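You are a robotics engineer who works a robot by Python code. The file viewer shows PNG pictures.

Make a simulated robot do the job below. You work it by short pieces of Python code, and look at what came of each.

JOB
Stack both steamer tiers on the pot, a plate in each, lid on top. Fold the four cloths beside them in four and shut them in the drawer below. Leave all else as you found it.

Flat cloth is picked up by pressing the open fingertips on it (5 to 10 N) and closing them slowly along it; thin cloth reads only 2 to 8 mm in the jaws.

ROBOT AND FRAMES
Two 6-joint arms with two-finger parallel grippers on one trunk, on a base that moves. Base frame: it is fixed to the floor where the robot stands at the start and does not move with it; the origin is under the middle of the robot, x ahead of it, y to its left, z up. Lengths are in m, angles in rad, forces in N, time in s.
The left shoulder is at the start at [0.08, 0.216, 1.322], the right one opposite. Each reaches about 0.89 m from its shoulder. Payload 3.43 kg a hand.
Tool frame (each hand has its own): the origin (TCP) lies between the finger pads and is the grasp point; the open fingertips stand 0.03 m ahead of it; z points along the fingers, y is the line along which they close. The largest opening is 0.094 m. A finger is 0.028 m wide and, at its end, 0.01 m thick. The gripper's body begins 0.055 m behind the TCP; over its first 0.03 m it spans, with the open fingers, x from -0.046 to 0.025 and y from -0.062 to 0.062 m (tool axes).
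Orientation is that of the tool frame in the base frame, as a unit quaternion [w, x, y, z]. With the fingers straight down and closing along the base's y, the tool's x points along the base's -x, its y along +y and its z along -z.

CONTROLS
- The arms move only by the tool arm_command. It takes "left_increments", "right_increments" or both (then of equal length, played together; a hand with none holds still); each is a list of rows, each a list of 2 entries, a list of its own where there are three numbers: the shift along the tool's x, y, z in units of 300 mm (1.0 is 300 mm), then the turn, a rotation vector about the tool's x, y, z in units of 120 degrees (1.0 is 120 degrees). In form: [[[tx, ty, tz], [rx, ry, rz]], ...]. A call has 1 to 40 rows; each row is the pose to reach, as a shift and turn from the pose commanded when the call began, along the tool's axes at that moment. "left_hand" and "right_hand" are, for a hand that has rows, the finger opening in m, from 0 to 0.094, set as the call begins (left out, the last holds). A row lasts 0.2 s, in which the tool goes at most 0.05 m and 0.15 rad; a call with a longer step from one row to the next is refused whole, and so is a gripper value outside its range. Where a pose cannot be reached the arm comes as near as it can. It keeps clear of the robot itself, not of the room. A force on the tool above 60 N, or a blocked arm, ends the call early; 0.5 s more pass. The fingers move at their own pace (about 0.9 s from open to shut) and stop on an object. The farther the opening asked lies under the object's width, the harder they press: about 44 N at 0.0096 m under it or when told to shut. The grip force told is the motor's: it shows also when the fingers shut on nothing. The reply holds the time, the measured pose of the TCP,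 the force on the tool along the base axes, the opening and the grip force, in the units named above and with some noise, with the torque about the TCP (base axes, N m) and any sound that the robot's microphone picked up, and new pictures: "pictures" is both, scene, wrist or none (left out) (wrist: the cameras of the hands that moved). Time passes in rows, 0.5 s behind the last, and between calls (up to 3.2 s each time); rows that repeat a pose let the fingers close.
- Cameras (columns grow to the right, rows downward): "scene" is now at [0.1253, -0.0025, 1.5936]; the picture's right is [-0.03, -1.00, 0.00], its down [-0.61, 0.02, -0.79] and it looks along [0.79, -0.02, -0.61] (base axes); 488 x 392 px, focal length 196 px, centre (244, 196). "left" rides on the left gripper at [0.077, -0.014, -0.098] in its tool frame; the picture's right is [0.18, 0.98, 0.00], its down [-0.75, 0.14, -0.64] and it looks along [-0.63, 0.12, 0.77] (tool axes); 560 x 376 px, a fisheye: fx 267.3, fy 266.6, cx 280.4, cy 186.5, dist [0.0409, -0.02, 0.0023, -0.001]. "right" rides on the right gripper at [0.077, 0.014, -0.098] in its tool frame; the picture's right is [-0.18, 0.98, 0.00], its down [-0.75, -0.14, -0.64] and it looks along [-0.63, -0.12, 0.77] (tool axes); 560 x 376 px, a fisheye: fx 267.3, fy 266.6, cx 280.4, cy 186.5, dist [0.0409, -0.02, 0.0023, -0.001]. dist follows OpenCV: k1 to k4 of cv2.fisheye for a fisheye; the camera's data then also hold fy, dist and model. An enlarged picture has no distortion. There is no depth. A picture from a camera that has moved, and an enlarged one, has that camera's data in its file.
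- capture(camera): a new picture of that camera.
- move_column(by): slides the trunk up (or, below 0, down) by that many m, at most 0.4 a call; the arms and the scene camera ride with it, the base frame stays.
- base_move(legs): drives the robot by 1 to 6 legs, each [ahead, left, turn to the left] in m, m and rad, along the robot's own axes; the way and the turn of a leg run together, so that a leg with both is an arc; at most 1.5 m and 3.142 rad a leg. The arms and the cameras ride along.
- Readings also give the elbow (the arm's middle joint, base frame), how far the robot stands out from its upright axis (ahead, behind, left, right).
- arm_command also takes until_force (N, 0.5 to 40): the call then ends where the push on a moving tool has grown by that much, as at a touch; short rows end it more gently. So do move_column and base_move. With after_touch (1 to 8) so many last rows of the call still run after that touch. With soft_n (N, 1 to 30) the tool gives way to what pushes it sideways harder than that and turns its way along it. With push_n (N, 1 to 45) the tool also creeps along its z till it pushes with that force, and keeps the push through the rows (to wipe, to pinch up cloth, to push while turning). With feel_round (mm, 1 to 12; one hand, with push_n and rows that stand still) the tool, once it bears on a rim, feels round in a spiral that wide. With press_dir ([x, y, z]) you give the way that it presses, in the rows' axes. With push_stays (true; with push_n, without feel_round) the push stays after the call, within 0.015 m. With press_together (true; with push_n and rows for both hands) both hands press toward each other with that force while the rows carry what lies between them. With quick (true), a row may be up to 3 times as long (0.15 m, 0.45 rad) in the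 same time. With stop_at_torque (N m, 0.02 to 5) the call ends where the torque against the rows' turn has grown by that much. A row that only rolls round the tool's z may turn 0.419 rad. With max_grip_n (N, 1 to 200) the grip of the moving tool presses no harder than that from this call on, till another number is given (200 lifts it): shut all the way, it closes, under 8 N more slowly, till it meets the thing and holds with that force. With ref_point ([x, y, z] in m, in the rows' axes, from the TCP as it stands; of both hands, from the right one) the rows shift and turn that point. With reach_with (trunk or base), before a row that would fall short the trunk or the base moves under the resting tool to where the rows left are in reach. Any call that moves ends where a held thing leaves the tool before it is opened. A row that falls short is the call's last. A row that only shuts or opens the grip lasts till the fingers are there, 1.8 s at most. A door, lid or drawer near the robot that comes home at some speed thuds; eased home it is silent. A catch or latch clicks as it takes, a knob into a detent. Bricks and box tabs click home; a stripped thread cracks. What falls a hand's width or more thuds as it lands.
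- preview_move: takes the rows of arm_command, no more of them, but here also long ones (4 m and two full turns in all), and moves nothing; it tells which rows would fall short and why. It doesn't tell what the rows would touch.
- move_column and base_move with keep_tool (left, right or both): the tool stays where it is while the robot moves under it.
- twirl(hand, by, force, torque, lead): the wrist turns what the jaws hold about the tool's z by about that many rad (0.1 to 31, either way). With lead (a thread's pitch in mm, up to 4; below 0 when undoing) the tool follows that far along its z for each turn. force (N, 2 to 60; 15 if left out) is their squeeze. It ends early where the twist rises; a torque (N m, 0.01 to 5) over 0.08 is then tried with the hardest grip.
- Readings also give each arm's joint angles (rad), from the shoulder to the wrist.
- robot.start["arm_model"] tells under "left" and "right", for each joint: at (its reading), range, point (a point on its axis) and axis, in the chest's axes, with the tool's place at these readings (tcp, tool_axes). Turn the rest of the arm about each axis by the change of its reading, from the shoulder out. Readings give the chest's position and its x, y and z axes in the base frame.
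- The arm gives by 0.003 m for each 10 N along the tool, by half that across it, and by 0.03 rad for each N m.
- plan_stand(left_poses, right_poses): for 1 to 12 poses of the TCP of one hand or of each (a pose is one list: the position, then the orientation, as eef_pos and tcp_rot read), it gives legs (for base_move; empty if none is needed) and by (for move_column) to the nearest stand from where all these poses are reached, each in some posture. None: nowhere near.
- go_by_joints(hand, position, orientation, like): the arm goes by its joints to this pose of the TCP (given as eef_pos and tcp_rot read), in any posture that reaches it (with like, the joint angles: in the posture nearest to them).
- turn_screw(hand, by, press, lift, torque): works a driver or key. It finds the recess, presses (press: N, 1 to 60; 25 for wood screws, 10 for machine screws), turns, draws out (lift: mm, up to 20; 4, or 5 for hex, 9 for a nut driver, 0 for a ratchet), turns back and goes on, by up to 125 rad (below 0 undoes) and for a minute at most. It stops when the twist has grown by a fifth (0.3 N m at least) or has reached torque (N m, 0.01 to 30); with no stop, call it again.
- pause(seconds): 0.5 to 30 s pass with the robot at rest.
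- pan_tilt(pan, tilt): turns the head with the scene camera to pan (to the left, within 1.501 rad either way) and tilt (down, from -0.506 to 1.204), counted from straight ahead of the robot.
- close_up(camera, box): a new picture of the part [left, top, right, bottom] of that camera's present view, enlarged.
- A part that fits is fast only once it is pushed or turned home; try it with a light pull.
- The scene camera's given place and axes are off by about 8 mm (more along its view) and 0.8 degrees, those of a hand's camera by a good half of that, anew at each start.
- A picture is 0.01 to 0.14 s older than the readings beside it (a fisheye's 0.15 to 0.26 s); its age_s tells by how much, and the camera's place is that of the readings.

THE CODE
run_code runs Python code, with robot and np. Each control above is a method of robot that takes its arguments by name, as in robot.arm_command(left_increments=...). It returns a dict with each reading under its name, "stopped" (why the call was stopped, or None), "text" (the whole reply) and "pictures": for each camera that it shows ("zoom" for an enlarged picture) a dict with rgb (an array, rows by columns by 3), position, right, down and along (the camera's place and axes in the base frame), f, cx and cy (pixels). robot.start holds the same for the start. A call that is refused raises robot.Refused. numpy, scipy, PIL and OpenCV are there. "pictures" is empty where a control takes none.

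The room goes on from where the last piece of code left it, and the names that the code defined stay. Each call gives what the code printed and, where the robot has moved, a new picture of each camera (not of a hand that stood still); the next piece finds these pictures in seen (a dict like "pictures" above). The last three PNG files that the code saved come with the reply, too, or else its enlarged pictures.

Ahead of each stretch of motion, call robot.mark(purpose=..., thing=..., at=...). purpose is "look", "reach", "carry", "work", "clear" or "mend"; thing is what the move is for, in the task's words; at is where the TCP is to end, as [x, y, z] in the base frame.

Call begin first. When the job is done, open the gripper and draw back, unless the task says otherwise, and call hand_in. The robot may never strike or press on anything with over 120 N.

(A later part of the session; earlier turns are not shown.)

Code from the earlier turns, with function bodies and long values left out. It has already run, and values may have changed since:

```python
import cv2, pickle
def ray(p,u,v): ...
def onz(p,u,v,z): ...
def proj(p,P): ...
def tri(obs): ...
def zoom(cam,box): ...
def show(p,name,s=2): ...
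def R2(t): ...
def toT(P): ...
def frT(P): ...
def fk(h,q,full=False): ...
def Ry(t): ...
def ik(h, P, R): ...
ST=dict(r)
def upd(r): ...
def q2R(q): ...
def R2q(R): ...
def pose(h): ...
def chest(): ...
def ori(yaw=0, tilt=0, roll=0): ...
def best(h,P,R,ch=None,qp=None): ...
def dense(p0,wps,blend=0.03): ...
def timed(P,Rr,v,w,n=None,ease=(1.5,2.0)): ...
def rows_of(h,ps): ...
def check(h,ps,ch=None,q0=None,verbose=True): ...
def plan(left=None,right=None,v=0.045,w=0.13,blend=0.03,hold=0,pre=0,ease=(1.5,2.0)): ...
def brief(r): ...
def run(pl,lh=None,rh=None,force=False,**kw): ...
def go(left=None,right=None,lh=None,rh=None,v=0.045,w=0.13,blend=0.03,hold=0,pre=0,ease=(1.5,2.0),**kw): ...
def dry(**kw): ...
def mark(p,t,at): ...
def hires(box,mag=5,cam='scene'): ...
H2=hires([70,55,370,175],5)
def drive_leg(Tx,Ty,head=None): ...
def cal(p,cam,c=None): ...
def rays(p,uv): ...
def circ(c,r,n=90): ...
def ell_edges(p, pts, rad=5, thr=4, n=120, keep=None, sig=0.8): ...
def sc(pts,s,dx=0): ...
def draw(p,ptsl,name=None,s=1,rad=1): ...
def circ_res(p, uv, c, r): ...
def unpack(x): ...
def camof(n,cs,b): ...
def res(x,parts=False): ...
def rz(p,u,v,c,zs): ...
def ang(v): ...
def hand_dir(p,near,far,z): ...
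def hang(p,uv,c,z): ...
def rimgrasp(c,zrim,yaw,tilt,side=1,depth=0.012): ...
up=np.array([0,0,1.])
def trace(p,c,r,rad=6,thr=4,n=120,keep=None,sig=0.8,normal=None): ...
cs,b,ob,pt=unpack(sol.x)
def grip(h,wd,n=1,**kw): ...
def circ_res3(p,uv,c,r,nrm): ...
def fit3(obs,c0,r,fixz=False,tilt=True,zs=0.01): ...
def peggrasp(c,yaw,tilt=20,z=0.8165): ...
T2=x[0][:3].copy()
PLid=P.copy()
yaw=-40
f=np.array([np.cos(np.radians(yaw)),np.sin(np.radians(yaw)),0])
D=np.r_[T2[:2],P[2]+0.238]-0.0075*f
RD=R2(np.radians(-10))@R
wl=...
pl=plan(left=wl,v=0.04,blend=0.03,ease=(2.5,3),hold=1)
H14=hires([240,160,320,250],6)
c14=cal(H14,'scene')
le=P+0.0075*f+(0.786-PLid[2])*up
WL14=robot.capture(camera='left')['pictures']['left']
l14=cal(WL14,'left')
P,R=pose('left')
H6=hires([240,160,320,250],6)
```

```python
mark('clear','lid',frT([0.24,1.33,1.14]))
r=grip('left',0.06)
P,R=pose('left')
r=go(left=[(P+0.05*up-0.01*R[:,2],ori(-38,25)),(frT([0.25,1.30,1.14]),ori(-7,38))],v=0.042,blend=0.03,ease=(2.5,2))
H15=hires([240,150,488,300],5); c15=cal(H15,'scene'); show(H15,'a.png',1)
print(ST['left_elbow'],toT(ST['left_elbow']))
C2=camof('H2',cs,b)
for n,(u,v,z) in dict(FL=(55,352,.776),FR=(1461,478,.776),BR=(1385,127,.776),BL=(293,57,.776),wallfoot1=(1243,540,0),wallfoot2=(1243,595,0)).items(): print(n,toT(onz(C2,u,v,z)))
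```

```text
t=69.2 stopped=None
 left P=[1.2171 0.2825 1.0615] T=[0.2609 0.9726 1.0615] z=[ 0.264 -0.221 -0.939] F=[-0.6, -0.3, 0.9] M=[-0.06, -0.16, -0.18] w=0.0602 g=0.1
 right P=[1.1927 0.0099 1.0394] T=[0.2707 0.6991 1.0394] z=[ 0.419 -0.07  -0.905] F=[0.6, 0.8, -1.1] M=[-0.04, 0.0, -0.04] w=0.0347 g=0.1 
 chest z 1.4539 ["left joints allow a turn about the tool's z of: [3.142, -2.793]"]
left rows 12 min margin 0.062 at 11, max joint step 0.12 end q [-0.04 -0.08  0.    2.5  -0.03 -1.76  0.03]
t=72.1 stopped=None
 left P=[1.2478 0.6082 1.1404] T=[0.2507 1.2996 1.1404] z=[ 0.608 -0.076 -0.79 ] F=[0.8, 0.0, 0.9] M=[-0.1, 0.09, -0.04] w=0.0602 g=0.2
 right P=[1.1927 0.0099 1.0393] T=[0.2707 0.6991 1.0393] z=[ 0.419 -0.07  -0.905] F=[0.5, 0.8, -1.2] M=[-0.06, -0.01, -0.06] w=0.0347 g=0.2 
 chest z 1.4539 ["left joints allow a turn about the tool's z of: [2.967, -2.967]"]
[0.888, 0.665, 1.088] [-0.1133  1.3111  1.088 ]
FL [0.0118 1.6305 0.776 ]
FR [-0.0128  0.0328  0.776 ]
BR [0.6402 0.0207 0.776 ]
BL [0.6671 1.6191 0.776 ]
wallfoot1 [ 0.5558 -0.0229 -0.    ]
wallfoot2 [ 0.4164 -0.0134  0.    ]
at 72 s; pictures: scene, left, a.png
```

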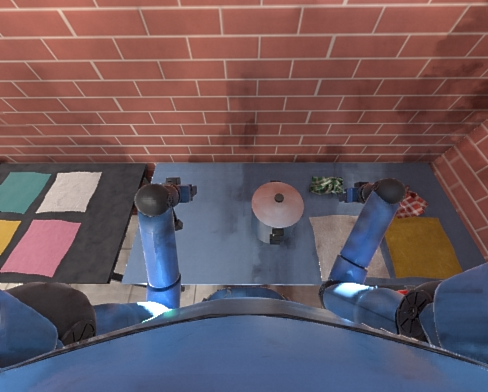

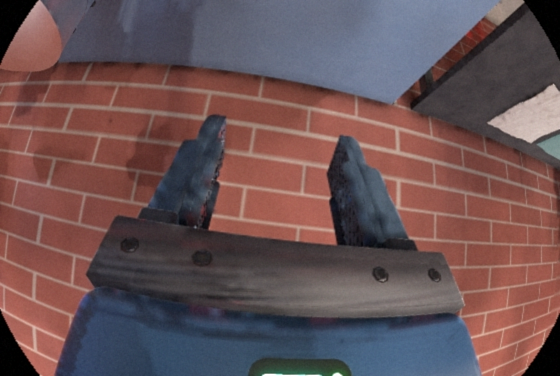

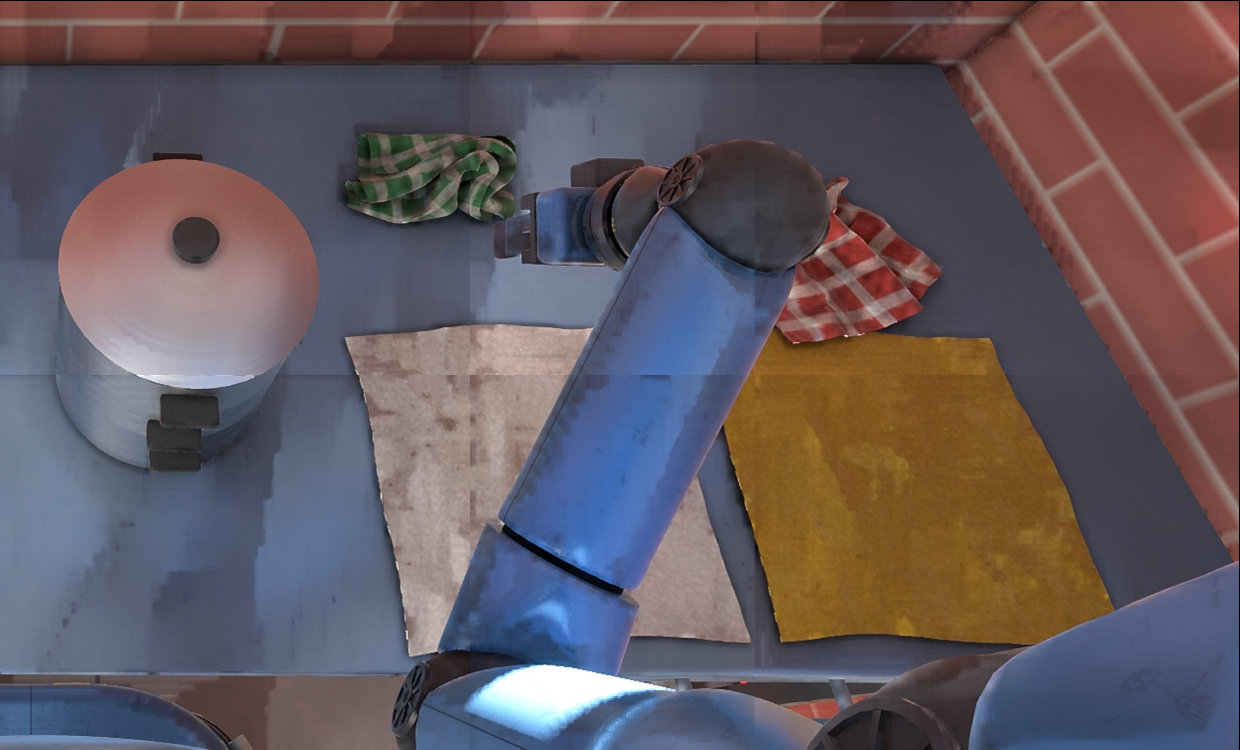

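```python
ZT=0.7765
FL=onz(C2,55,352,ZT);FR=onz(C2,1461,478,ZT);BL=onz(C2,293,57,ZT);BR=onz(C2,1385,127,ZT)
v=(FL-FR)+(BL-BR); TH=float(np.arctan2(v[1],v[0])-np.pi/2); TO=np.r_[FR[:2],0]; print(TH,TO,toT(FL),toT(BL),toT(BR)); HD=np.degrees(TH)
print('robot',toT([*ST['robot x, y, heading'][:2],0]),'stack',toT(T2),'wall',toT(onz(C2,1243,540,0)),toT(onz(C2,1243,595,0)))
def ortho(p,x0,x1,y0,y1,z=None,res=0.001,grid=0.05):
    z=ZT+0.002 if z is None else z
    xs=np.arange(x1,x0,-res); ys=np.arange(y1,y0,-res); Y,X=np.meshgrid(ys,xs)
    W=frT(np.stack([X.ravel(),Y.ravel(),np.full(X.size,z)],1)); uv=proj(p,W).reshape(*X.shape,2).astype(np.float32)
    im=cv2.remap(p['rgb'],uv[...,0],uv[...,1],cv2.INTER_CUBIC)
    if grid:
        for x in np.arange(np.ceil(x0/grid)*grid,x1,grid):
            i=int(round((x1-x)/res)); cv2.putText(im,'%.2f'%x,(0,i+4),0,0.38,(255,255,0),1,cv2.LINE_AA)
            for y in np.arange(np.ceil(y0/grid)*grid,y1,grid):
                j=int(round((y1-y)/res)); cv2.drawMarker(im,(j,i),(0,255,255),cv2.MARKER_CROSS,5,1)
        for y in np.arange(np.ceil(y0/grid)*grid,y1,grid):
            j=int(round((y1-y)/res)); cv2.putText(im,'%.2f'%y,(j-14,10),0,0.38,(255,255,0),1,cv2.LINE_AA)
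    return im
show(ortho(C2,-0.05,0.68,-0.05,1.1),'a.png',1); show(ortho(c15,-0.05,0.68,-0.05,1.1),'b.png',1)
def onx(p,u,v,x):
    o=toT(p['position']); d=ray(p,u,v)@R2(TH); return o+d*(x-o[0])/d[0]
for x in(0.0,0.02,0.04): print(x,[onx(C2,u,v,x) for u,v in[(858,501),(1276,540),(858,442),(1298,483)]])
show(H2['rgb'][400:580,820:1340],'c.png',2.5)
```

```text
-0.14111265509415727 [ 0.8279 -0.6154  0.    ] [-0.0011  1.5969  0.7765] [0.6539 1.596  0.7765] [ 0.6528 -0.0015  0.7765]
robot [-0.2022  1.0603  0.    ] stack [0.2667 0.9385 0.9989] wall [ 0.57   -0.0469 -0.    ] [ 0.4304 -0.0396  0.    ]
0.0 [array([0.    , 0.644 , 0.6509]), array([0.    , 0.1485, 0.653 ]), array([0.    , 0.6418, 0.7488]), array([-0.    ,  0.1572,  0.7478])]
0.02 [array([0.02  , 0.6473, 0.6282]), array([0.02  , 0.1394, 0.6304]), array([0.02  , 0.6451, 0.7287]), array([0.02  , 0.1483, 0.7276])]
0.04 [array([0.04  , 0.6507, 0.6056]), array([0.04  , 0.1304, 0.6079]), array([0.04  , 0.6484, 0.7085]), array([0.04  , 0.1395, 0.7074])]
at 72 s; pictures: a.png, b.png, c.png
```

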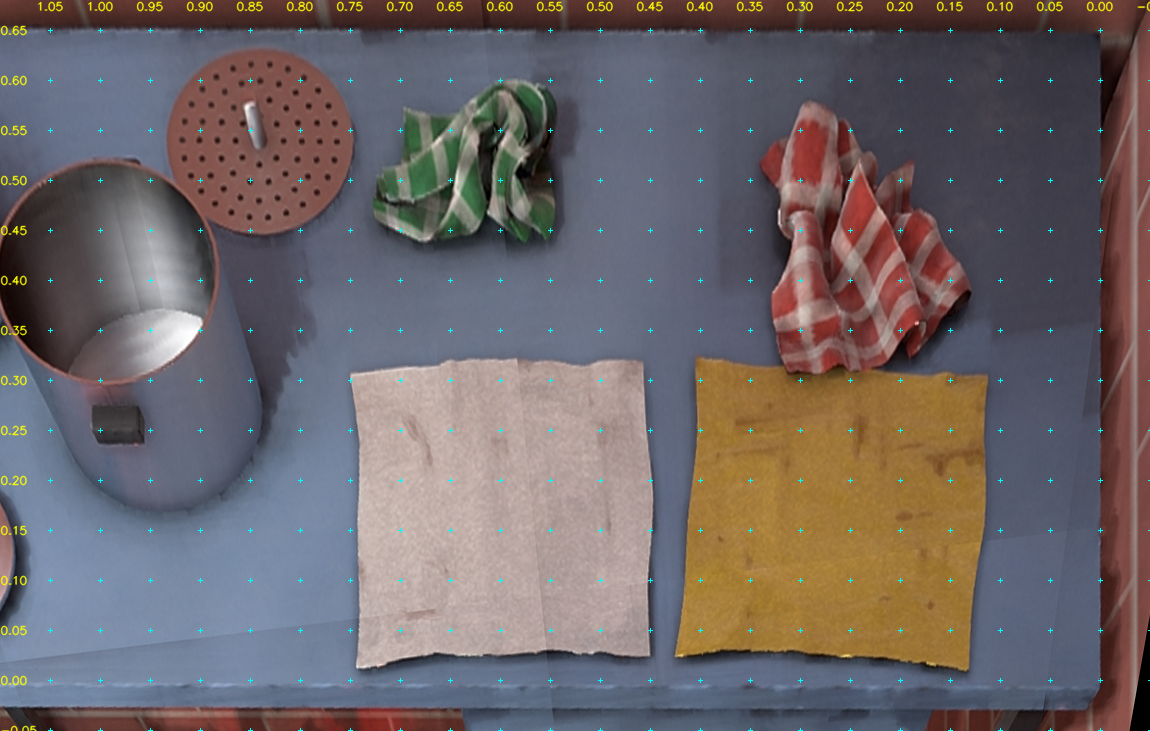

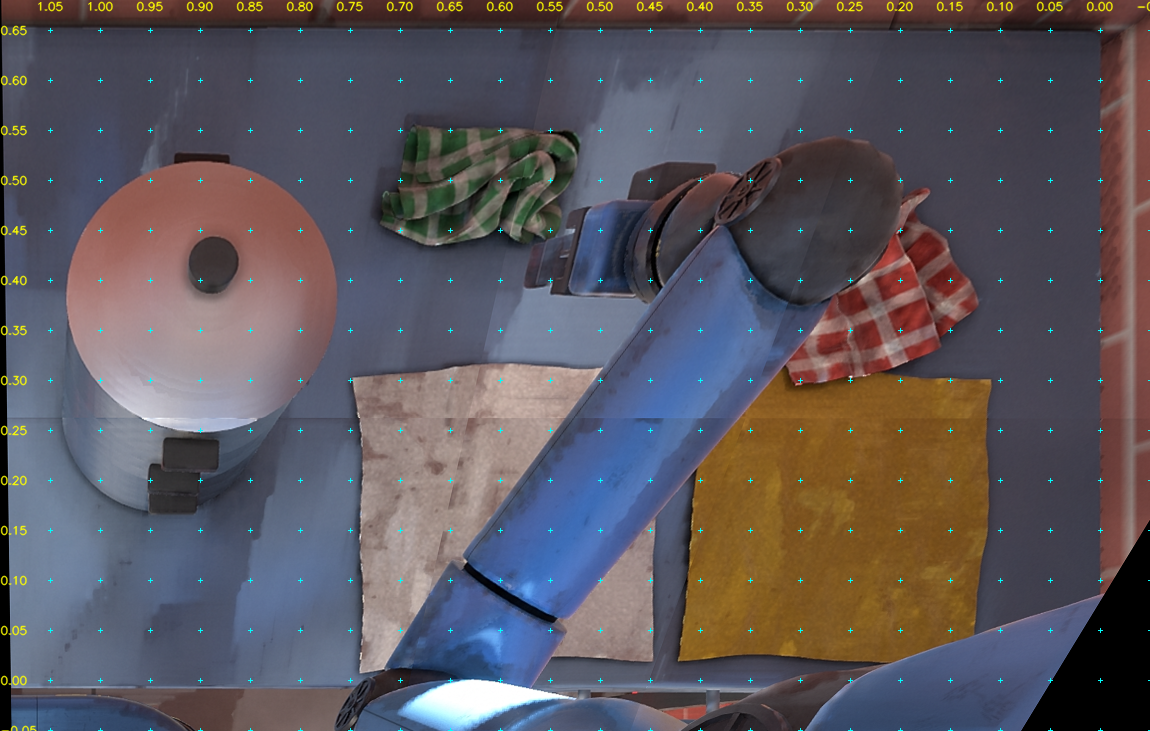

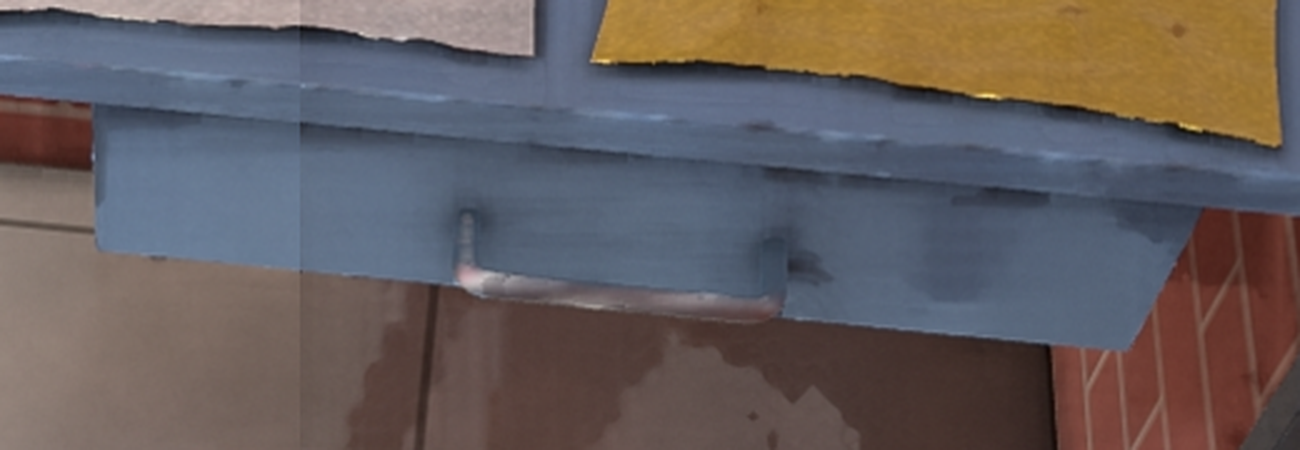

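```python
def oT(yaw=0,tilt=0,roll=0): return ori(yaw+HD,tilt,roll)
def tipP(x,y,h,R): return (frT([x,y,ZT+h])-0.03*R[:,2],R)
def chT(x,y,z): return (frT([x,y,z]),R2(TH))
def foldpath(a,bb,t0=0,t1=45,H=0.10,h1=0.02,yaw=0,roll=0,n=8):
    out=[]
    for s in np.linspace(0,1,n+1)[1:]:
        p=np.array(a)+(np.array(bb)-np.array(a))*s
        h=H*np.sin(np.pi*s)**1.0+h1*s
        out.append(tipP(p[0],p[1],h,oT(yaw,t0+(t1-t0)*min(1,s*1.15),roll)))
    return out
for st in[(-0.29,0.45,1.32),(-0.27,0.45,1.32),(-0.29,0.45,1.29)]:
    ch=chT(*st); print(st)
    for h,a,bb in[('left',(0.29,0.715),(0.025,0.71)),('right',(0.303,0.49),(0.035,0.483)),('left',(0.303,0.37),(0.035,0.39)),('right',(0.287,0.145),(0.022,0.163))]:
        ps=[tipP(*a,0.002,oT())]+foldpath(a,bb)
        check(h,ps,ch,np.array([0,0.6,0,0.8,0,-1.4,0])); W=ps[-1][0]-0.205*ps[-1][1][:,2]; print('   wrist',ch[1].T@(W-ch[0]))
```

```text
(-0.29, 0.45, 1.32)
left rows 9 min margin 0.160 at 6, max joint step 0.49 end q [ 0.57 -0.78  0.    2.24  0.54 -0.84 -0.81]
   wrist [ 0.1488  0.26   -0.3573]
right rows 9 min margin 0.206 at 3, max joint step 0.46 end q [-1.26 -0.26  0.    1.96 -0.75 -1.45  1.26]
   wrist [ 0.1588  0.033  -0.3573]
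left rows 9 min margin 0.219 at 3, max joint step 0.53 end q [-1.29 -0.19  0.    1.9  -0.75 -1.48  1.27]
   wrist [ 0.1588 -0.06   -0.3573]
right rows 9 min margin 0.169 at 2, max joint step 0.48 end q [ 0.82 -0.74  0.    2.23  0.66 -1.01 -1.05]
   wrist [ 0.1458 -0.287  -0.3573]
(-0.27, 0.45, 1.32)
left rows 9 min margin 0.130 at 6, max joint step 0.59 end q [ 0.73 -0.83  0.    2.25  0.65 -0.9  -1.01]
   wrist [ 0.1288  0.26   -0.3573]
right rows 9 min margin 0.185 at 3, max joint step 0.48 end q [-1.34 -0.28  0.    1.98 -0.76 -1.5   1.32]
   wrist [ 0.1388  0.033  -0.3573]
left rows 9 min margin 0.196 at 3, max joint step 0.54 end q [-1.36 -0.21  0.    1.91 -0.76 -1.52  1.32]
   wrist [ 0.1388 -0.06   -0.3573]
right rows 9 min margin 0.145 at 6, max joint step 0.58 end q [ 1.   -0.77  0.    2.24  0.73 -1.1  -1.22]
   wrist [ 0.1258 -0.287  -0.3573]
(-0.29, 0.45, 1.29)
left rows 9 min margin 0.076 at 6, max joint step 0.58 end q [ 0.57 -0.8   0.    2.34  0.51 -0.91 -0.75]
   wrist [ 0.1488  0.26   -0.3273]
right rows 9 min margin 0.120 at 3, max joint step 0.46 end q [-1.26 -0.26  0.    2.05 -0.74 -1.52  1.2 ]
   wrist [ 0.1588  0.033  -0.3273]
left rows 9 min margin 0.136 at 3, max joint step 0.52 end q [-1.29 -0.19  0.    1.99 -0.75 -1.54  1.21]
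   wrist [ 0.1588 -0.06   -0.3273]
right rows 9 min margin 0.078 at 2, max joint step 0.57 end q [ 0.82 -0.75  0.    2.33  0.63 -1.07 -0.99]
   wrist [ 0.1458 -0.287  -0.3273]
at 72 s; pictures: none, as the robot has not moved
```

```python
mark('reach','beige cloth',frT([0.25,0.79,1.10]))
r=go(right=[(frT([0.24,0.795,1.11]),oT(0,32))],rh=0.045)
mark('reach','beige cloth',frT([0.14,0.185,1.11]))
r=upd(robot.base_move(legs=[drive_leg(-0.30,0.45)])); brief(r); print(toT([*ST['robot x, y, heading'][:2],0]),ST['robot x, y, heading'],ST['stands out'])
r=upd(robot.move_column(by=-0.135)); brief(r)
def look(box=(130,130,370,290),mag=4):
    return cal(hires(list(box),mag),'scene')
V=look(mag=5); show(V,'a.png',1); show(ortho(V,-0.08,0.68,-0.05,0.9),'b.png',1)
```

```text
right rows 6 min margin 0.135 at 5, max joint step 0.09 end q [ 0.2  -0.08  0.    2.43  0.1  -1.8  -0.14]
t=73.8 stopped=None
 left P=[1.2479 0.6082 1.1403] T=[0.2437 1.2706 1.1403] z=[ 0.608 -0.076 -0.79 ] F=[0.7, 1.0, 0.6] M=[-0.23, 0.08, -0.22] w=0.0602 g=0.0
 right P=[1.1772 0.1383 1.1103] T=[0.2398 0.7954 1.1103] z=[ 0.522 -0.069 -0.85 ] F=[4.0, 0.5, 0.8] M=[-0.09, 0.45, -0.18] w=0.0447 g=0.0 
 chest z 1.4539 ["right joints allow a turn about the tool's z of: [3.142, -2.793]"]
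t=78.2 stopped=None
 left P=[1.0673 0.0162 1.1399] T=[0.1482 0.659  1.1399] z=[ 0.607 -0.08  -0.79 ] F=[-0.1, 0.9, 1.2] M=[-0.25, -0.04, -0.08] w=0.0602 g=0.0
 right P=[ 0.9924 -0.4534  1.1105] T=[0.1401 0.1836 1.1105] z=[ 0.521 -0.075 -0.85 ] F=[3.4, 0.9, 0.8] M=[-0.12, 0.43, -0.33] w=0.0447 g=0.0 
 chest z 1.4539 
[-0.304   0.4508  0.    ] [0.5903, -0.1264, -0.143] [0.48, 0.38, 0.33, 0.36]
t=80.5 stopped=None
 left P=[1.0671 0.0142 1.0054] T=[0.1483 0.657  1.0054] z=[ 0.607 -0.081 -0.79 ] F=[0.1, 2.2, 1.6] M=[-0.49, 0.03, -0.25] w=0.0602 g=0.2
 right P=[ 0.9919 -0.4553  0.9761] T=[0.1398 0.1816 0.9761] z=[ 0.521 -0.075 -0.85 ] F=[3.1, 0.4, 0.6] M=[0.04, 0.46, 0.0] w=0.0447 g=0.1 
 chest z 1.3194
at 80 s; pictures: scene, right, left, a.png, b.png
```

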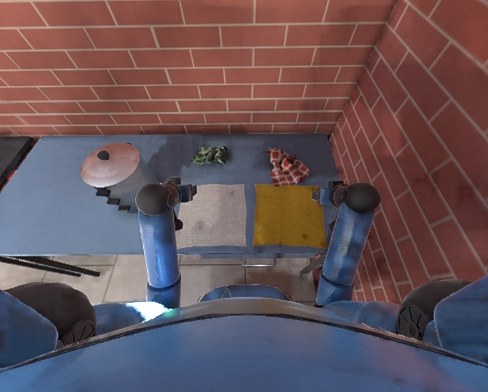

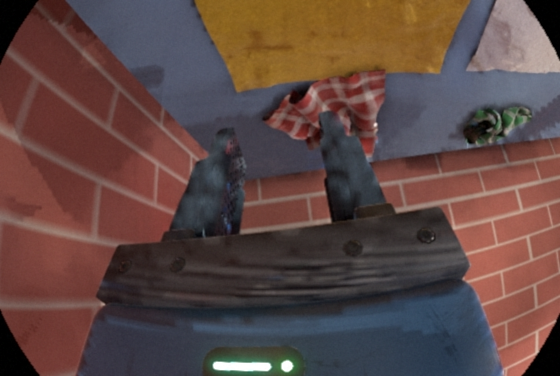

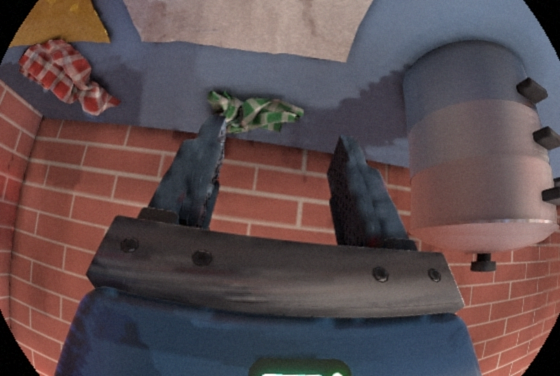

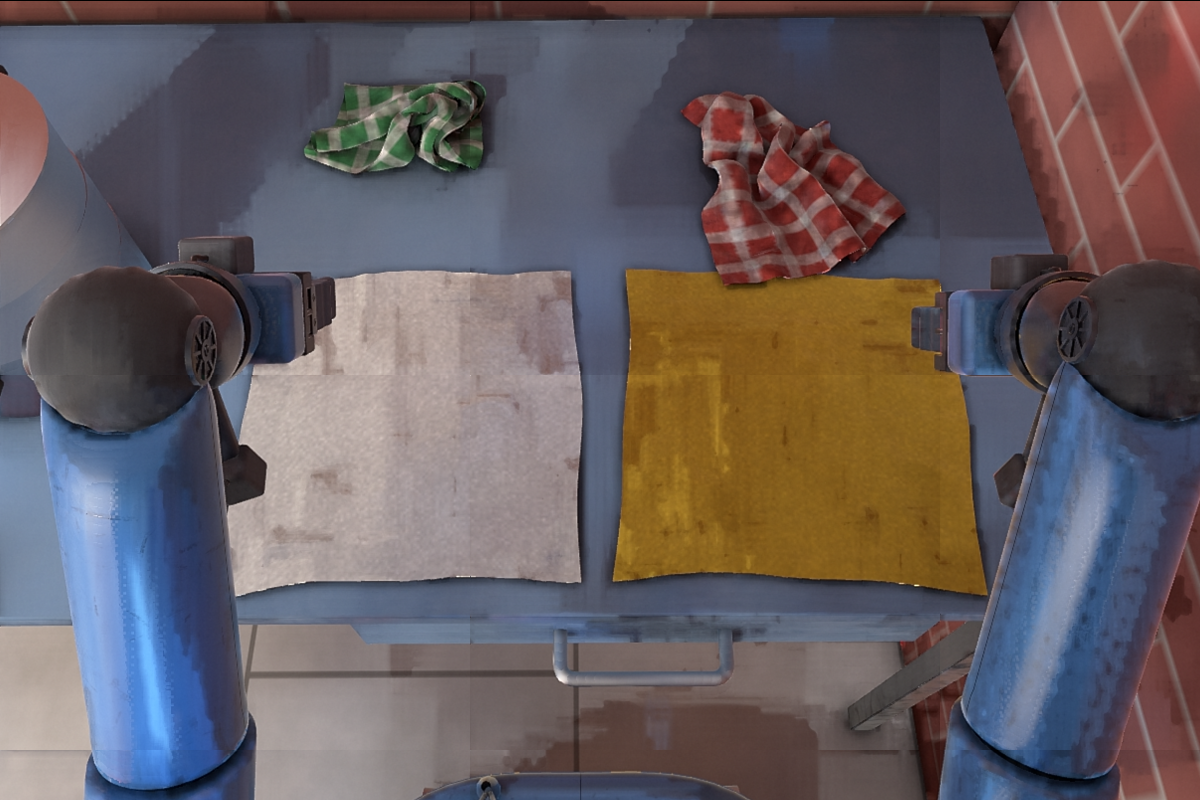

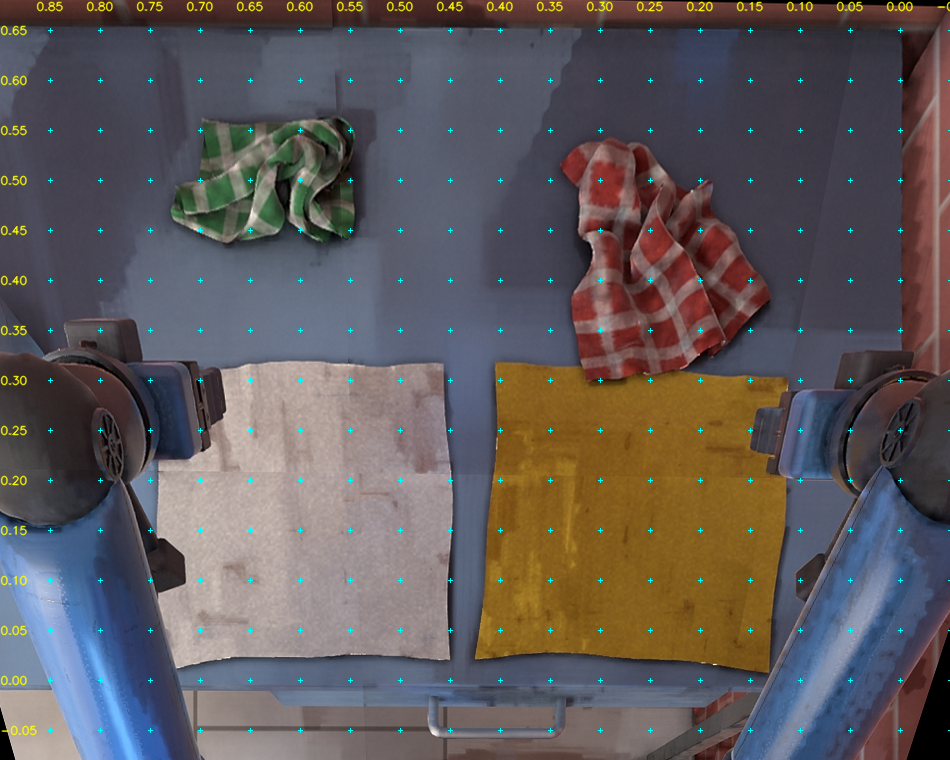

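```python
VS0=V
Rd=oT()
gl=tipP(0.289,0.717,0.006,Rd); gr=tipP(0.302,0.488,0.006,Rd)
mark('reach','beige cloth',gl[0])
wl=[tipP(0.27,0.71,0.07,oT(0,12)),tipP(0.289,0.717,0.03,Rd),gl]; wr=[tipP(0.27,0.43,0.08,oT(0,12)),tipP(0.302,0.488,0.03,Rd),gr]
r=go(left=wl,right=wr,lh=0.045,rh=0.045,v=0.042,blend=0.03,ease=(1.5,4))
def press(hs,n=4,f=8,**kw):
    r=upd(robot.arm_command(**{h+'_increments':[[[0,0,0],[0,0,0]]]*n for h in hs},push_n=f,**kw)); brief(r); return r
r=press(['left','right'],4,8)
def wrists(name='w.png',s=1.3,hs=('left','right')):
    ps=[robot.capture(camera=h)['pictures'][h] for h in hs]
    show(np.hstack([np.rot90(p['rgb'],2) for p in ps]),name,s); return [cal(p,h) for p,h in zip(ps,hs)]
def wzoom(name='z.png',box=(190,50,370,210),hs=('left','right'),s=1.2):
    ps=[zoom(h,box) for h in hs]
    show(np.hstack([np.rot90(p['rgb'],2) for p in ps]),name,s); return [cal(p,h) for p,h in zip(ps,hs)]
wzoom()
```

```text
left rows 13 min margin 0.094 at 0, max joint step 0.16 end q [ 0.1   0.46  0.    1.25 -0.   -1.71 -0.1 ]
right rows 13 min margin 0.159 at 0, max joint step 0.25 end q [-0.45  0.72  0.    0.8  -0.   -1.52  0.45]
t=83.6 stopped=None
 left P=[1.2147 0.0547 0.8125] T=[0.2887 0.7179 0.8125] z=[ 0.  0. -1.] F=[0.4, 0.5, 2.1] M=[-0.2, -0.01, 0.0] w=0.0452 g=0.0
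 right P=[ 1.1954 -0.1741  0.8124] T=[0.3018 0.4886 0.8124] z=[ 0.002 -0.002 -1.   ] F=[2.5, 0.2, 0.0] M=[0.08, 0.25, 0.01] w=0.0447 g=0.1 
 chest z 1.3194 ["left joints allow a turn about the tool's z of: [2.793, -2.967]", "right joints allow a turn about the tool's z of: [2.443, -3.316]"]
t=84.6 stopped=None
 left P=[1.2144 0.0545 0.8118] T=[0.2884 0.7176 0.8118] z=[ 0.004 -0.    -1.   ] F=[0.4, 1.2, 9.8] M=[-0.2, 0.04, -0.01] w=0.0452 g=0.0
 right P=[ 1.1956 -0.1741  0.8117] T=[0.302  0.4887 0.8117] z=[ 0.004 -0.    -1.   ] F=[1.6, -1.2, 6.5] M=[0.06, 0.43, -0.01] w=0.0447 g=0.2 
 chest z 1.3195 ["left joints allow a turn about the tool's z of: [2.793, -2.967]", "right joints allow a turn about the tool's z of: [2.443, -3.316]"]
at 85 s; pictures: scene, right, left, z.png
```

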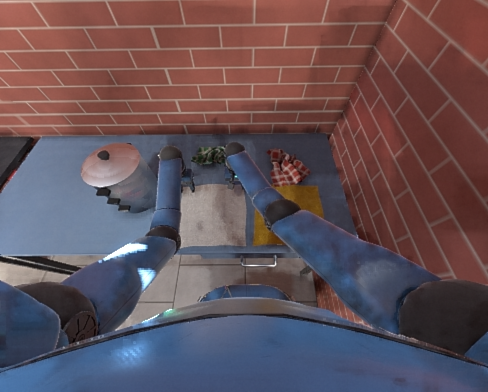

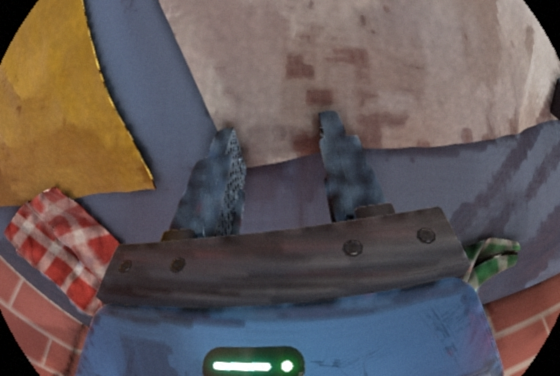

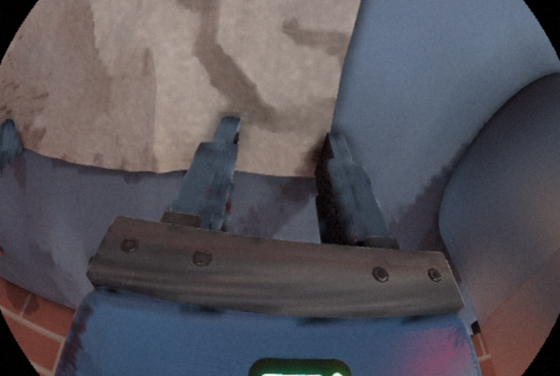

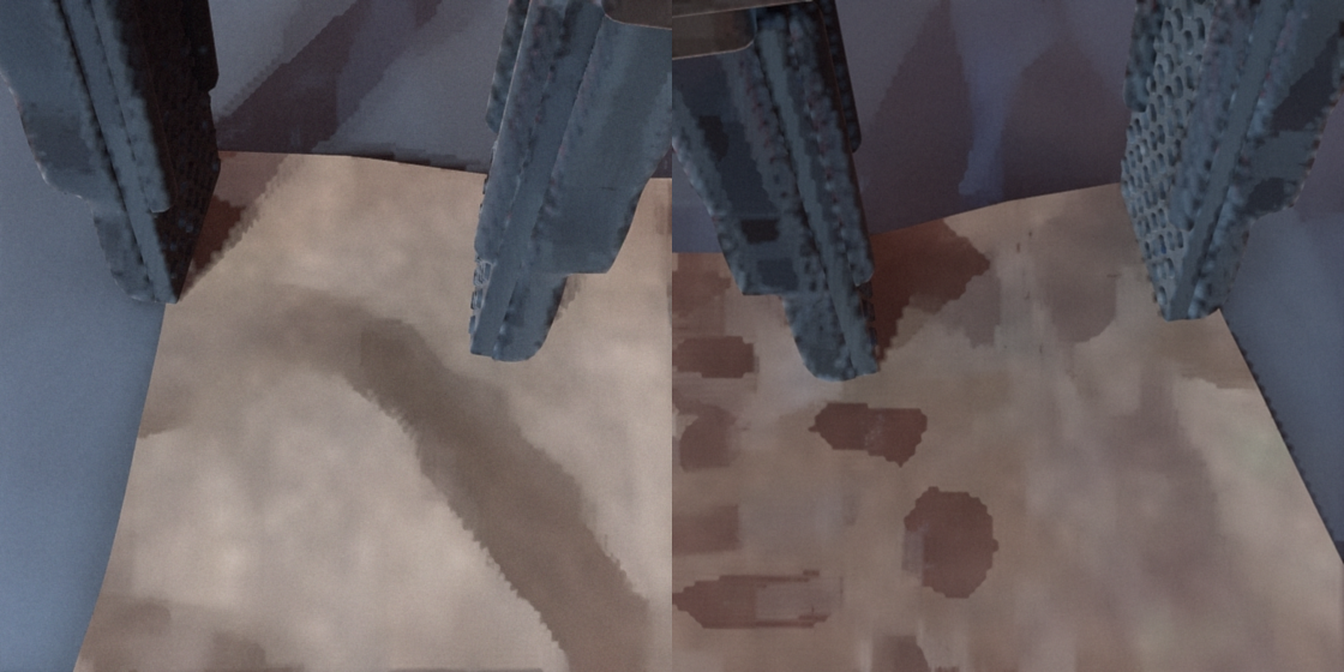

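```python
def tdir(x,y,z=0): return R2(TH)@np.array([x,y,z],float)
def pinch(shifts,n=6,f=8,g=20,**kw):
    a={}
    for h,d in shifts.items():
        P,R=pose(h); fr=np.minimum(1,np.arange(1,n+1)/4.)
        a[h+'_increments']=rows_of(h,[(P+s*tdir(*d),R) for s in fr]); a[h+'_hand']=0.0
    r=upd(robot.arm_command(**a,push_n=f,max_grip_n=g,**kw)); brief(r); return r
mark('work','beige cloth',pose('left')[0])
r=pinch({'left':(0,-0.010),'right':(0,0.010)})
wzoom()
```

```text
t=87.3 stopped=None
 left P=[1.2131 0.0426 0.8118] T=[0.2888 0.7057 0.8118] z=[ 0.005 -0.008 -1.   ] F=[1.1, -2.8, 9.5] M=[-0.21, 0.04, -0.08] w=0.0026 g=25.5
 right P=[ 1.1974 -0.1629  0.8116] T=[0.3022 0.5    0.8116] z=[ 0.002  0.006 -1.   ] F=[3.8, 4.8, 6.7] M=[-0.02, 0.11, -0.15] w=0.0023 g=40.5 
 chest z 1.3194 ["left joints allow a turn about the tool's z of: [2.793, -2.967]", "right joints allow a turn about the tool's z of: [2.443, -3.316]"]
at 87 s; pictures: scene, right, left, z.png
```

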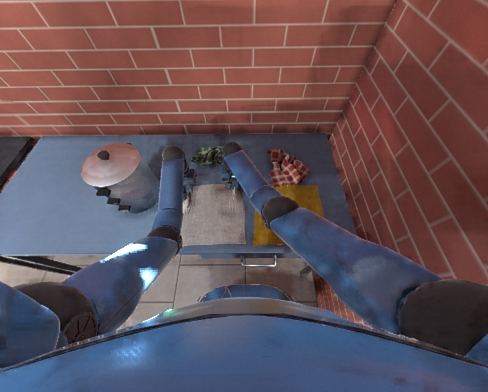

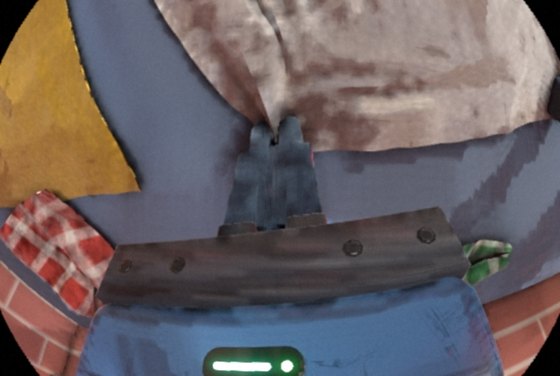

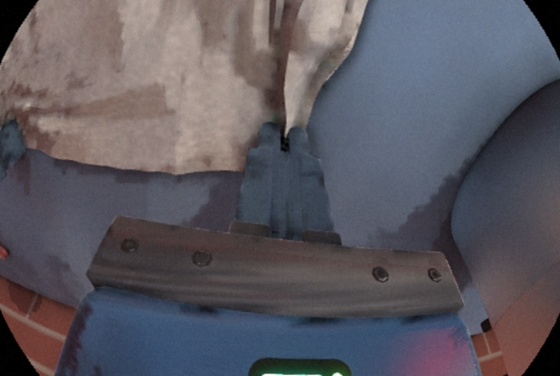

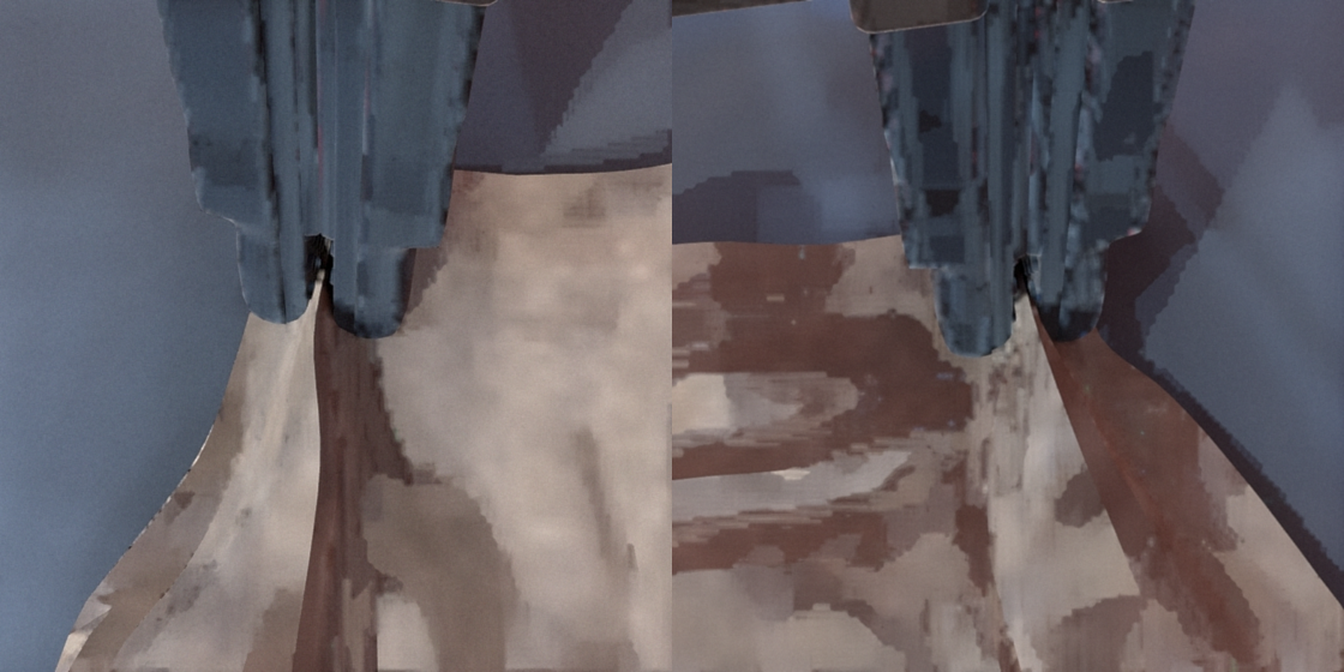

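```python
def tipT(h):
    P,R=pose(h); return toT(P+0.03*R[:,2])
def foldpath(a,bb,t0=0,t1=35,H=0.10,h0=0.005,h1=0.025,yaw=0,roll=0,n=10,yaw1=None):
    out=[]
    for s in np.linspace(0,1,n+1)[1:]:
        u=0.5*s+0.5*(1-np.cos(np.pi*s))/2
        p=np.array(a[:2])+(np.array(bb[:2])-np.array(a[:2]))*u
        h=H*np.sin(np.pi*s)+h0*(1-s)+h1*s
        out.append(tipP(p[0],p[1],h,oT(yaw if yaw1 is None else yaw+(yaw1-yaw)*s,t0+(t1-t0)*min(1,s*1.3),roll)))
    return out
a=tipT('left');bq=tipT('right')
wl=foldpath(a,(0.045,a[1]-0.005),H=0.095); wr=foldpath(bq,(0.056,bq[1]-0.008),H=0.095)
pl=plan(left=wl,right=wr,v=0.022,blend=0.01,ease=(2,3),hold=1)
print(robot.preview_move(**{h+'_increments':rows_of(h,ps) for h,ps in pl.items()})['text'])
mark('work','beige cloth',wl[-1][0])
r=run(pl,max_grip_n=200)
V=look((150,160,300,280),6); show(V,'a.png',1); wrists()
```

```text
every row is in reach
left rows 20 min margin 0.161 at 5, max joint step 0.13 end q [ 0.25 -0.62  0.    2.28  0.16 -1.07 -0.28]
right rows 20 min margin 0.209 at 7, max joint step 0.17 end q [-1.06 -0.16  0.    1.97 -0.52 -1.49  1.01]
t=91.6 stopped=None
 left P=[0.9535 0.0737 0.824 ] T=[0.0274 0.7    0.824 ] z=[ 0.561 -0.077 -0.824] F=[0.9, -4.9, 2.5] M=[-0.27, 0.29, -0.07] w=0.0023 g=44.1
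 right P=[ 0.9356 -0.1324  0.8217] T=[0.0387 0.4934 0.8217] z=[ 0.567 -0.072 -0.821] F=[3.8, 8.2, 1.4] M=[-0.02, 0.52, -0.18] w=0.0023 g=40.0 
 chest z 1.3194 ["left joints allow a turn about the tool's z of: [2.618, -3.142]", "right joints allow a turn about the tool's z of: [1.92, -4.014]"]
at 92 s; pictures: scene, right, left, a.png, w.png
```

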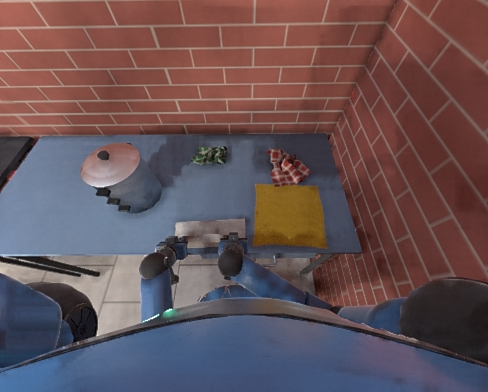

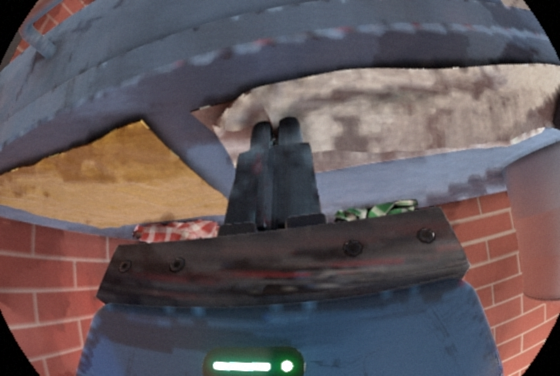

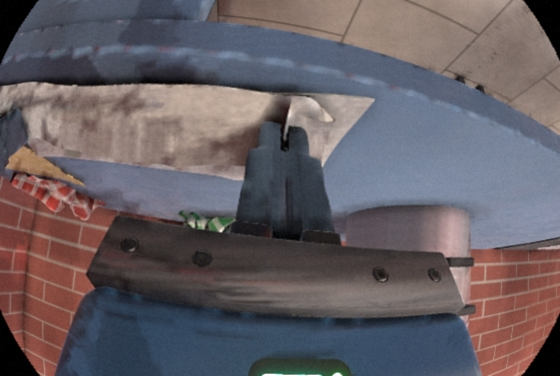

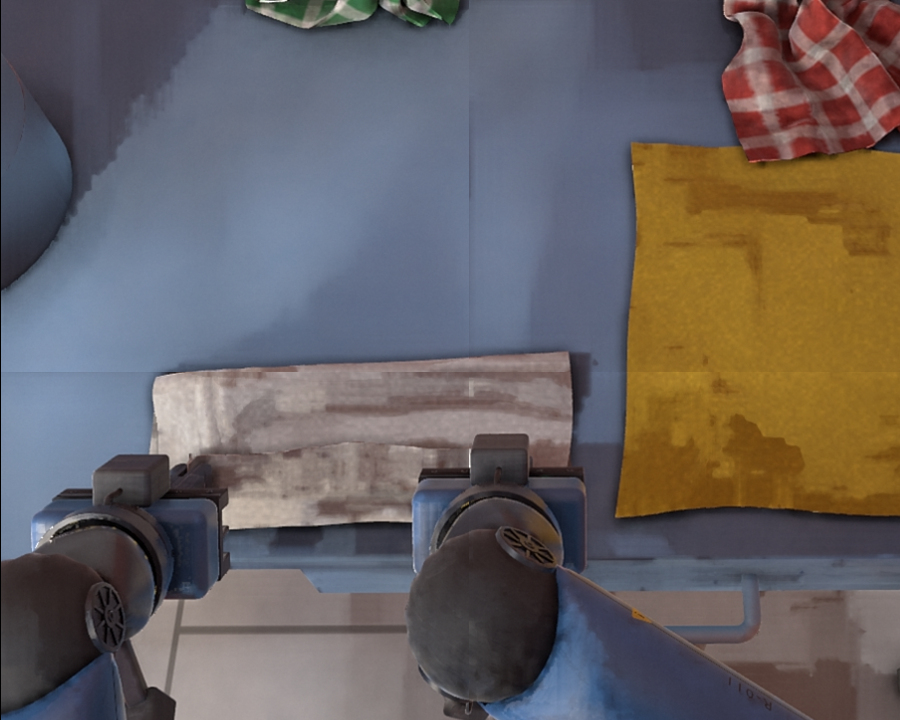

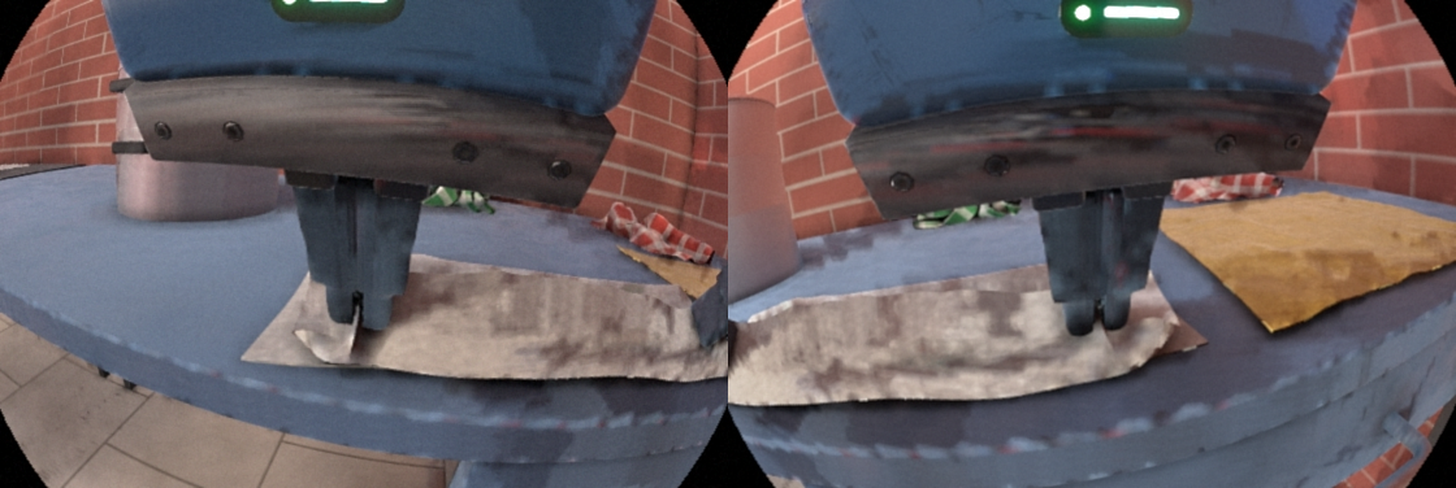

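```python
show(ortho(V,-0.06,0.22,0.38,0.80,z=ZT+0.008,res=0.0005,grid=0.02),'a.png',1)
for t in(55,65,75,85):
    wl=[tipP(0.15,0.699,0.125,oT(0,45)),tipP(0.09,0.698,0.09,oT(0,t-5)),tipP(0.035,0.697,0.035,oT(0,t))]
    wr=[tipP(0.16,0.496,0.125,oT(0,45)),tipP(0.10,0.496,0.09,oT(0,t-5)),tipP(0.045,0.496,0.035,oT(0,t))]
    print(t); dry(left=wl,right=wr,v=0.03)
```

```text
55
left rows 11 min margin 0.187 at 5, max joint step 0.20 end q [ 0.43 -0.8   0.    2.19  0.67 -0.59 -0.84]
right rows 11 min margin 0.514 at 3, max joint step 0.12 end q [-1.29 -0.23  0.    1.89 -0.93 -1.39  1.34]
left hand would fall short: row 8, 9, 10, 11 (row 8: the arm would meet the robot's body; short by 0.012 m and 0.017 rad; no clear posture reaches the last pose from here; it does with the base 0.1 m ahead and 0.0 to the left; it does with the tool turned by [0.122, 0.175, 0.157] rad about the base axes; with reach_with the robot looks for a place from which the rows are in reach)
right hand would fall short: row 8, 9, 10, 11 (row 8: the arm would meet the robot's body; short by 0.031 m and 0.035 rad; no clear posture reaches the last pose from here; it does with the base -0.071 m ahead and 0.071 to the left; it does with the tool turned by [0.07, 0.524, 0.0] rad about the base axes; with reach_with the robot looks for a place from which the rows are in reach)
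65
left rows 12 min margin 0.195 at 5, max joint step 0.35 end q [ 0.59 -0.81  0.    2.08  1.23 -0.57 -1.45]
right rows 12 min margin 0.506 at 11, max joint step 0.16 end q [-1.36 -0.24  0.    1.78 -1.13 -1.37  1.51]
left hand would fall short: row 8, 9, 10, 11, 12 (row 8: the arm would meet the robot's body; short by 0.011 m and 0.035 rad; no clear posture reaches the last pose from here; it does with the base 0.1 m ahead and 0.0 to the left; it does with the tool turned by [0.105, 0.175, 0.175] rad about the base axes; with reach_with the robot looks for a place from which the rows are in reach)
right hand would fall short: row 8, 9, 10, 11, 12 (row 8: the arm would meet the robot's body; short by 0.024 m and 0.07 rad; no clear posture reaches the last pose from here; it does with the base -0.071 m ahead and 0.071 to the left; it does with the tool turned by [0.209, 0.349, 0.332] rad about the base axes; with reach_with the robot looks for a place from which the rows are in reach)
75
left rows 13 min margin 0.197 at 5, max joint step 0.49 end q [ 0.77 -0.79  0.    1.94  1.64 -0.74 -1.91]
right rows 13 min margin 0.454 at 12, max joint step 0.19 end q [-1.41 -0.22  0.    1.65 -1.33 -1.38  1.68]
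left hand would fall short: row 9, 10, 11, 12, 13 (row 9: the arm would meet the robot's body; short by 0.026 m and 0.122 rad; no clear posture reaches the last pose from here; it does with the base 0.1 m ahead and 0.0 to the left; it does with the tool turned by [0.07, 0.175, 0.175] rad about the base axes; with reach_with the robot looks for a place from which the rows are in reach)
right hand would fall short: row 8, 9, 10, 11, 12, 13 (row 8: the arm would meet the robot's body; short by 0.012 m and 0.07 rad; no clear posture reaches the last pose from here; it does with the base -0.071 m ahead and 0.071 to the left; with reach_with the robot looks for a place from which the rows are in reach)
85
left rows 14 min margin 0.198 at 4, max joint step 0.74 end q [ 0.9  -0.74  0.    1.78  1.87 -0.95 -2.17]
right rows 14 min margin 0.427 at 13, max joint step 0.18 end q [-1.44 -0.19  0.    1.48 -1.52 -1.42  1.84]
left hand would fall short: row 9, 10, 11, 12, 13, 14 (row 9: the arm would meet the robot's body; short by 0.014 m and 0.105 rad; no clear posture reaches the last pose from here; it does with the base 0.1 m ahead and 0.0 to the left; it does with the tool turned by [0.035, 0.175, 0.192] rad about the base axes; with reach_with the robot looks for a place from which the rows are in reach)
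right hand would fall short: row 8, 9, 10, 11, 12, 13, 14 (row 8: the arm would meet the robot's body; short by 0.005 m and 0.035 rad; no clear posture reaches the last pose from here; it does with the base -0.071 m ahead and 0.071 to the left; with reach_with the robot looks for a place from which the rows are in reach)
at 92 s; pictures: scene, a.png
```

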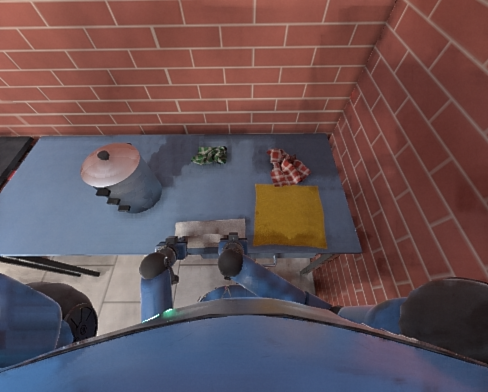

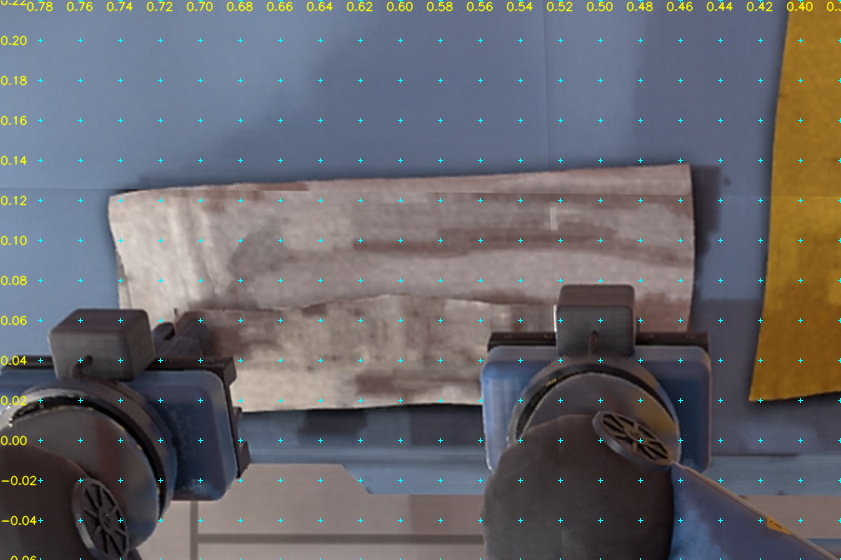

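```python
mark('mend','beige cloth',tipP(0.16,0.699,0.115,oT(0,60))[0])
wl=[tipP(0.07,0.699,0.075,oT(0,42)),tipP(0.12,0.699,0.105,oT(0,52)),tipP(0.16,0.699,0.115,oT(0,62))]
wr=[tipP(0.08,0.496,0.075,oT(0,42)),tipP(0.13,0.496,0.105,oT(0,52)),tipP(0.17,0.496,0.115,oT(0,62))]
pl=plan(left=wl,right=wr,v=0.025)
t=robot.preview_move(**{h+'_increments':rows_of(h,ps) for h,ps in pl.items()})['text'];print(t); assert 'every row' in t
r=run(pl)
r=upd(robot.base_move(legs=[drive_leg(-0.46,0.50)],keep_tool='both')); brief(r); print(toT([*ST['robot x, y, heading'][:2],0]))
V=look((150,140,300,260),6); show(V,'a.png',1); wrists()
wl=[tipP(0.125,0.699,0.113,oT(0,68)),tipP(0.085,0.699,0.092,oT(0,76)),tipP(0.05,0.698,0.058,oT(0,84)),tipP(0.034,0.698,0.028,oT(0,88))]
wr=[tipP(0.135,0.496,0.113,oT(0,68)),tipP(0.095,0.495,0.092,oT(0,76)),tipP(0.06,0.495,0.058,oT(0,84)),tipP(0.045,0.495,0.028,oT(0,88))]
dry(left=wl,right=wr,v=0.02)
```

```text
right hand would fall short: row 2, 3, 4 (row 2: the arm would meet the robot's body; short by 0.012 m and 0.035 rad; another posture of the arm reaches the last pose; with reach_with the robot looks for a place from which the rows are in reach)
Traceback (most recent call last):
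  File "code46", line 6, in <module>
    t=robot.preview_move(**{h+'_increments':rows_of(h,ps) for h,ps in pl.items()})['text'];print(t); assert 'every row' in t
                                                                                                            ^^^^^^^^^^^^^^^^
AssertionError
at 92 s; pictures: scene
```

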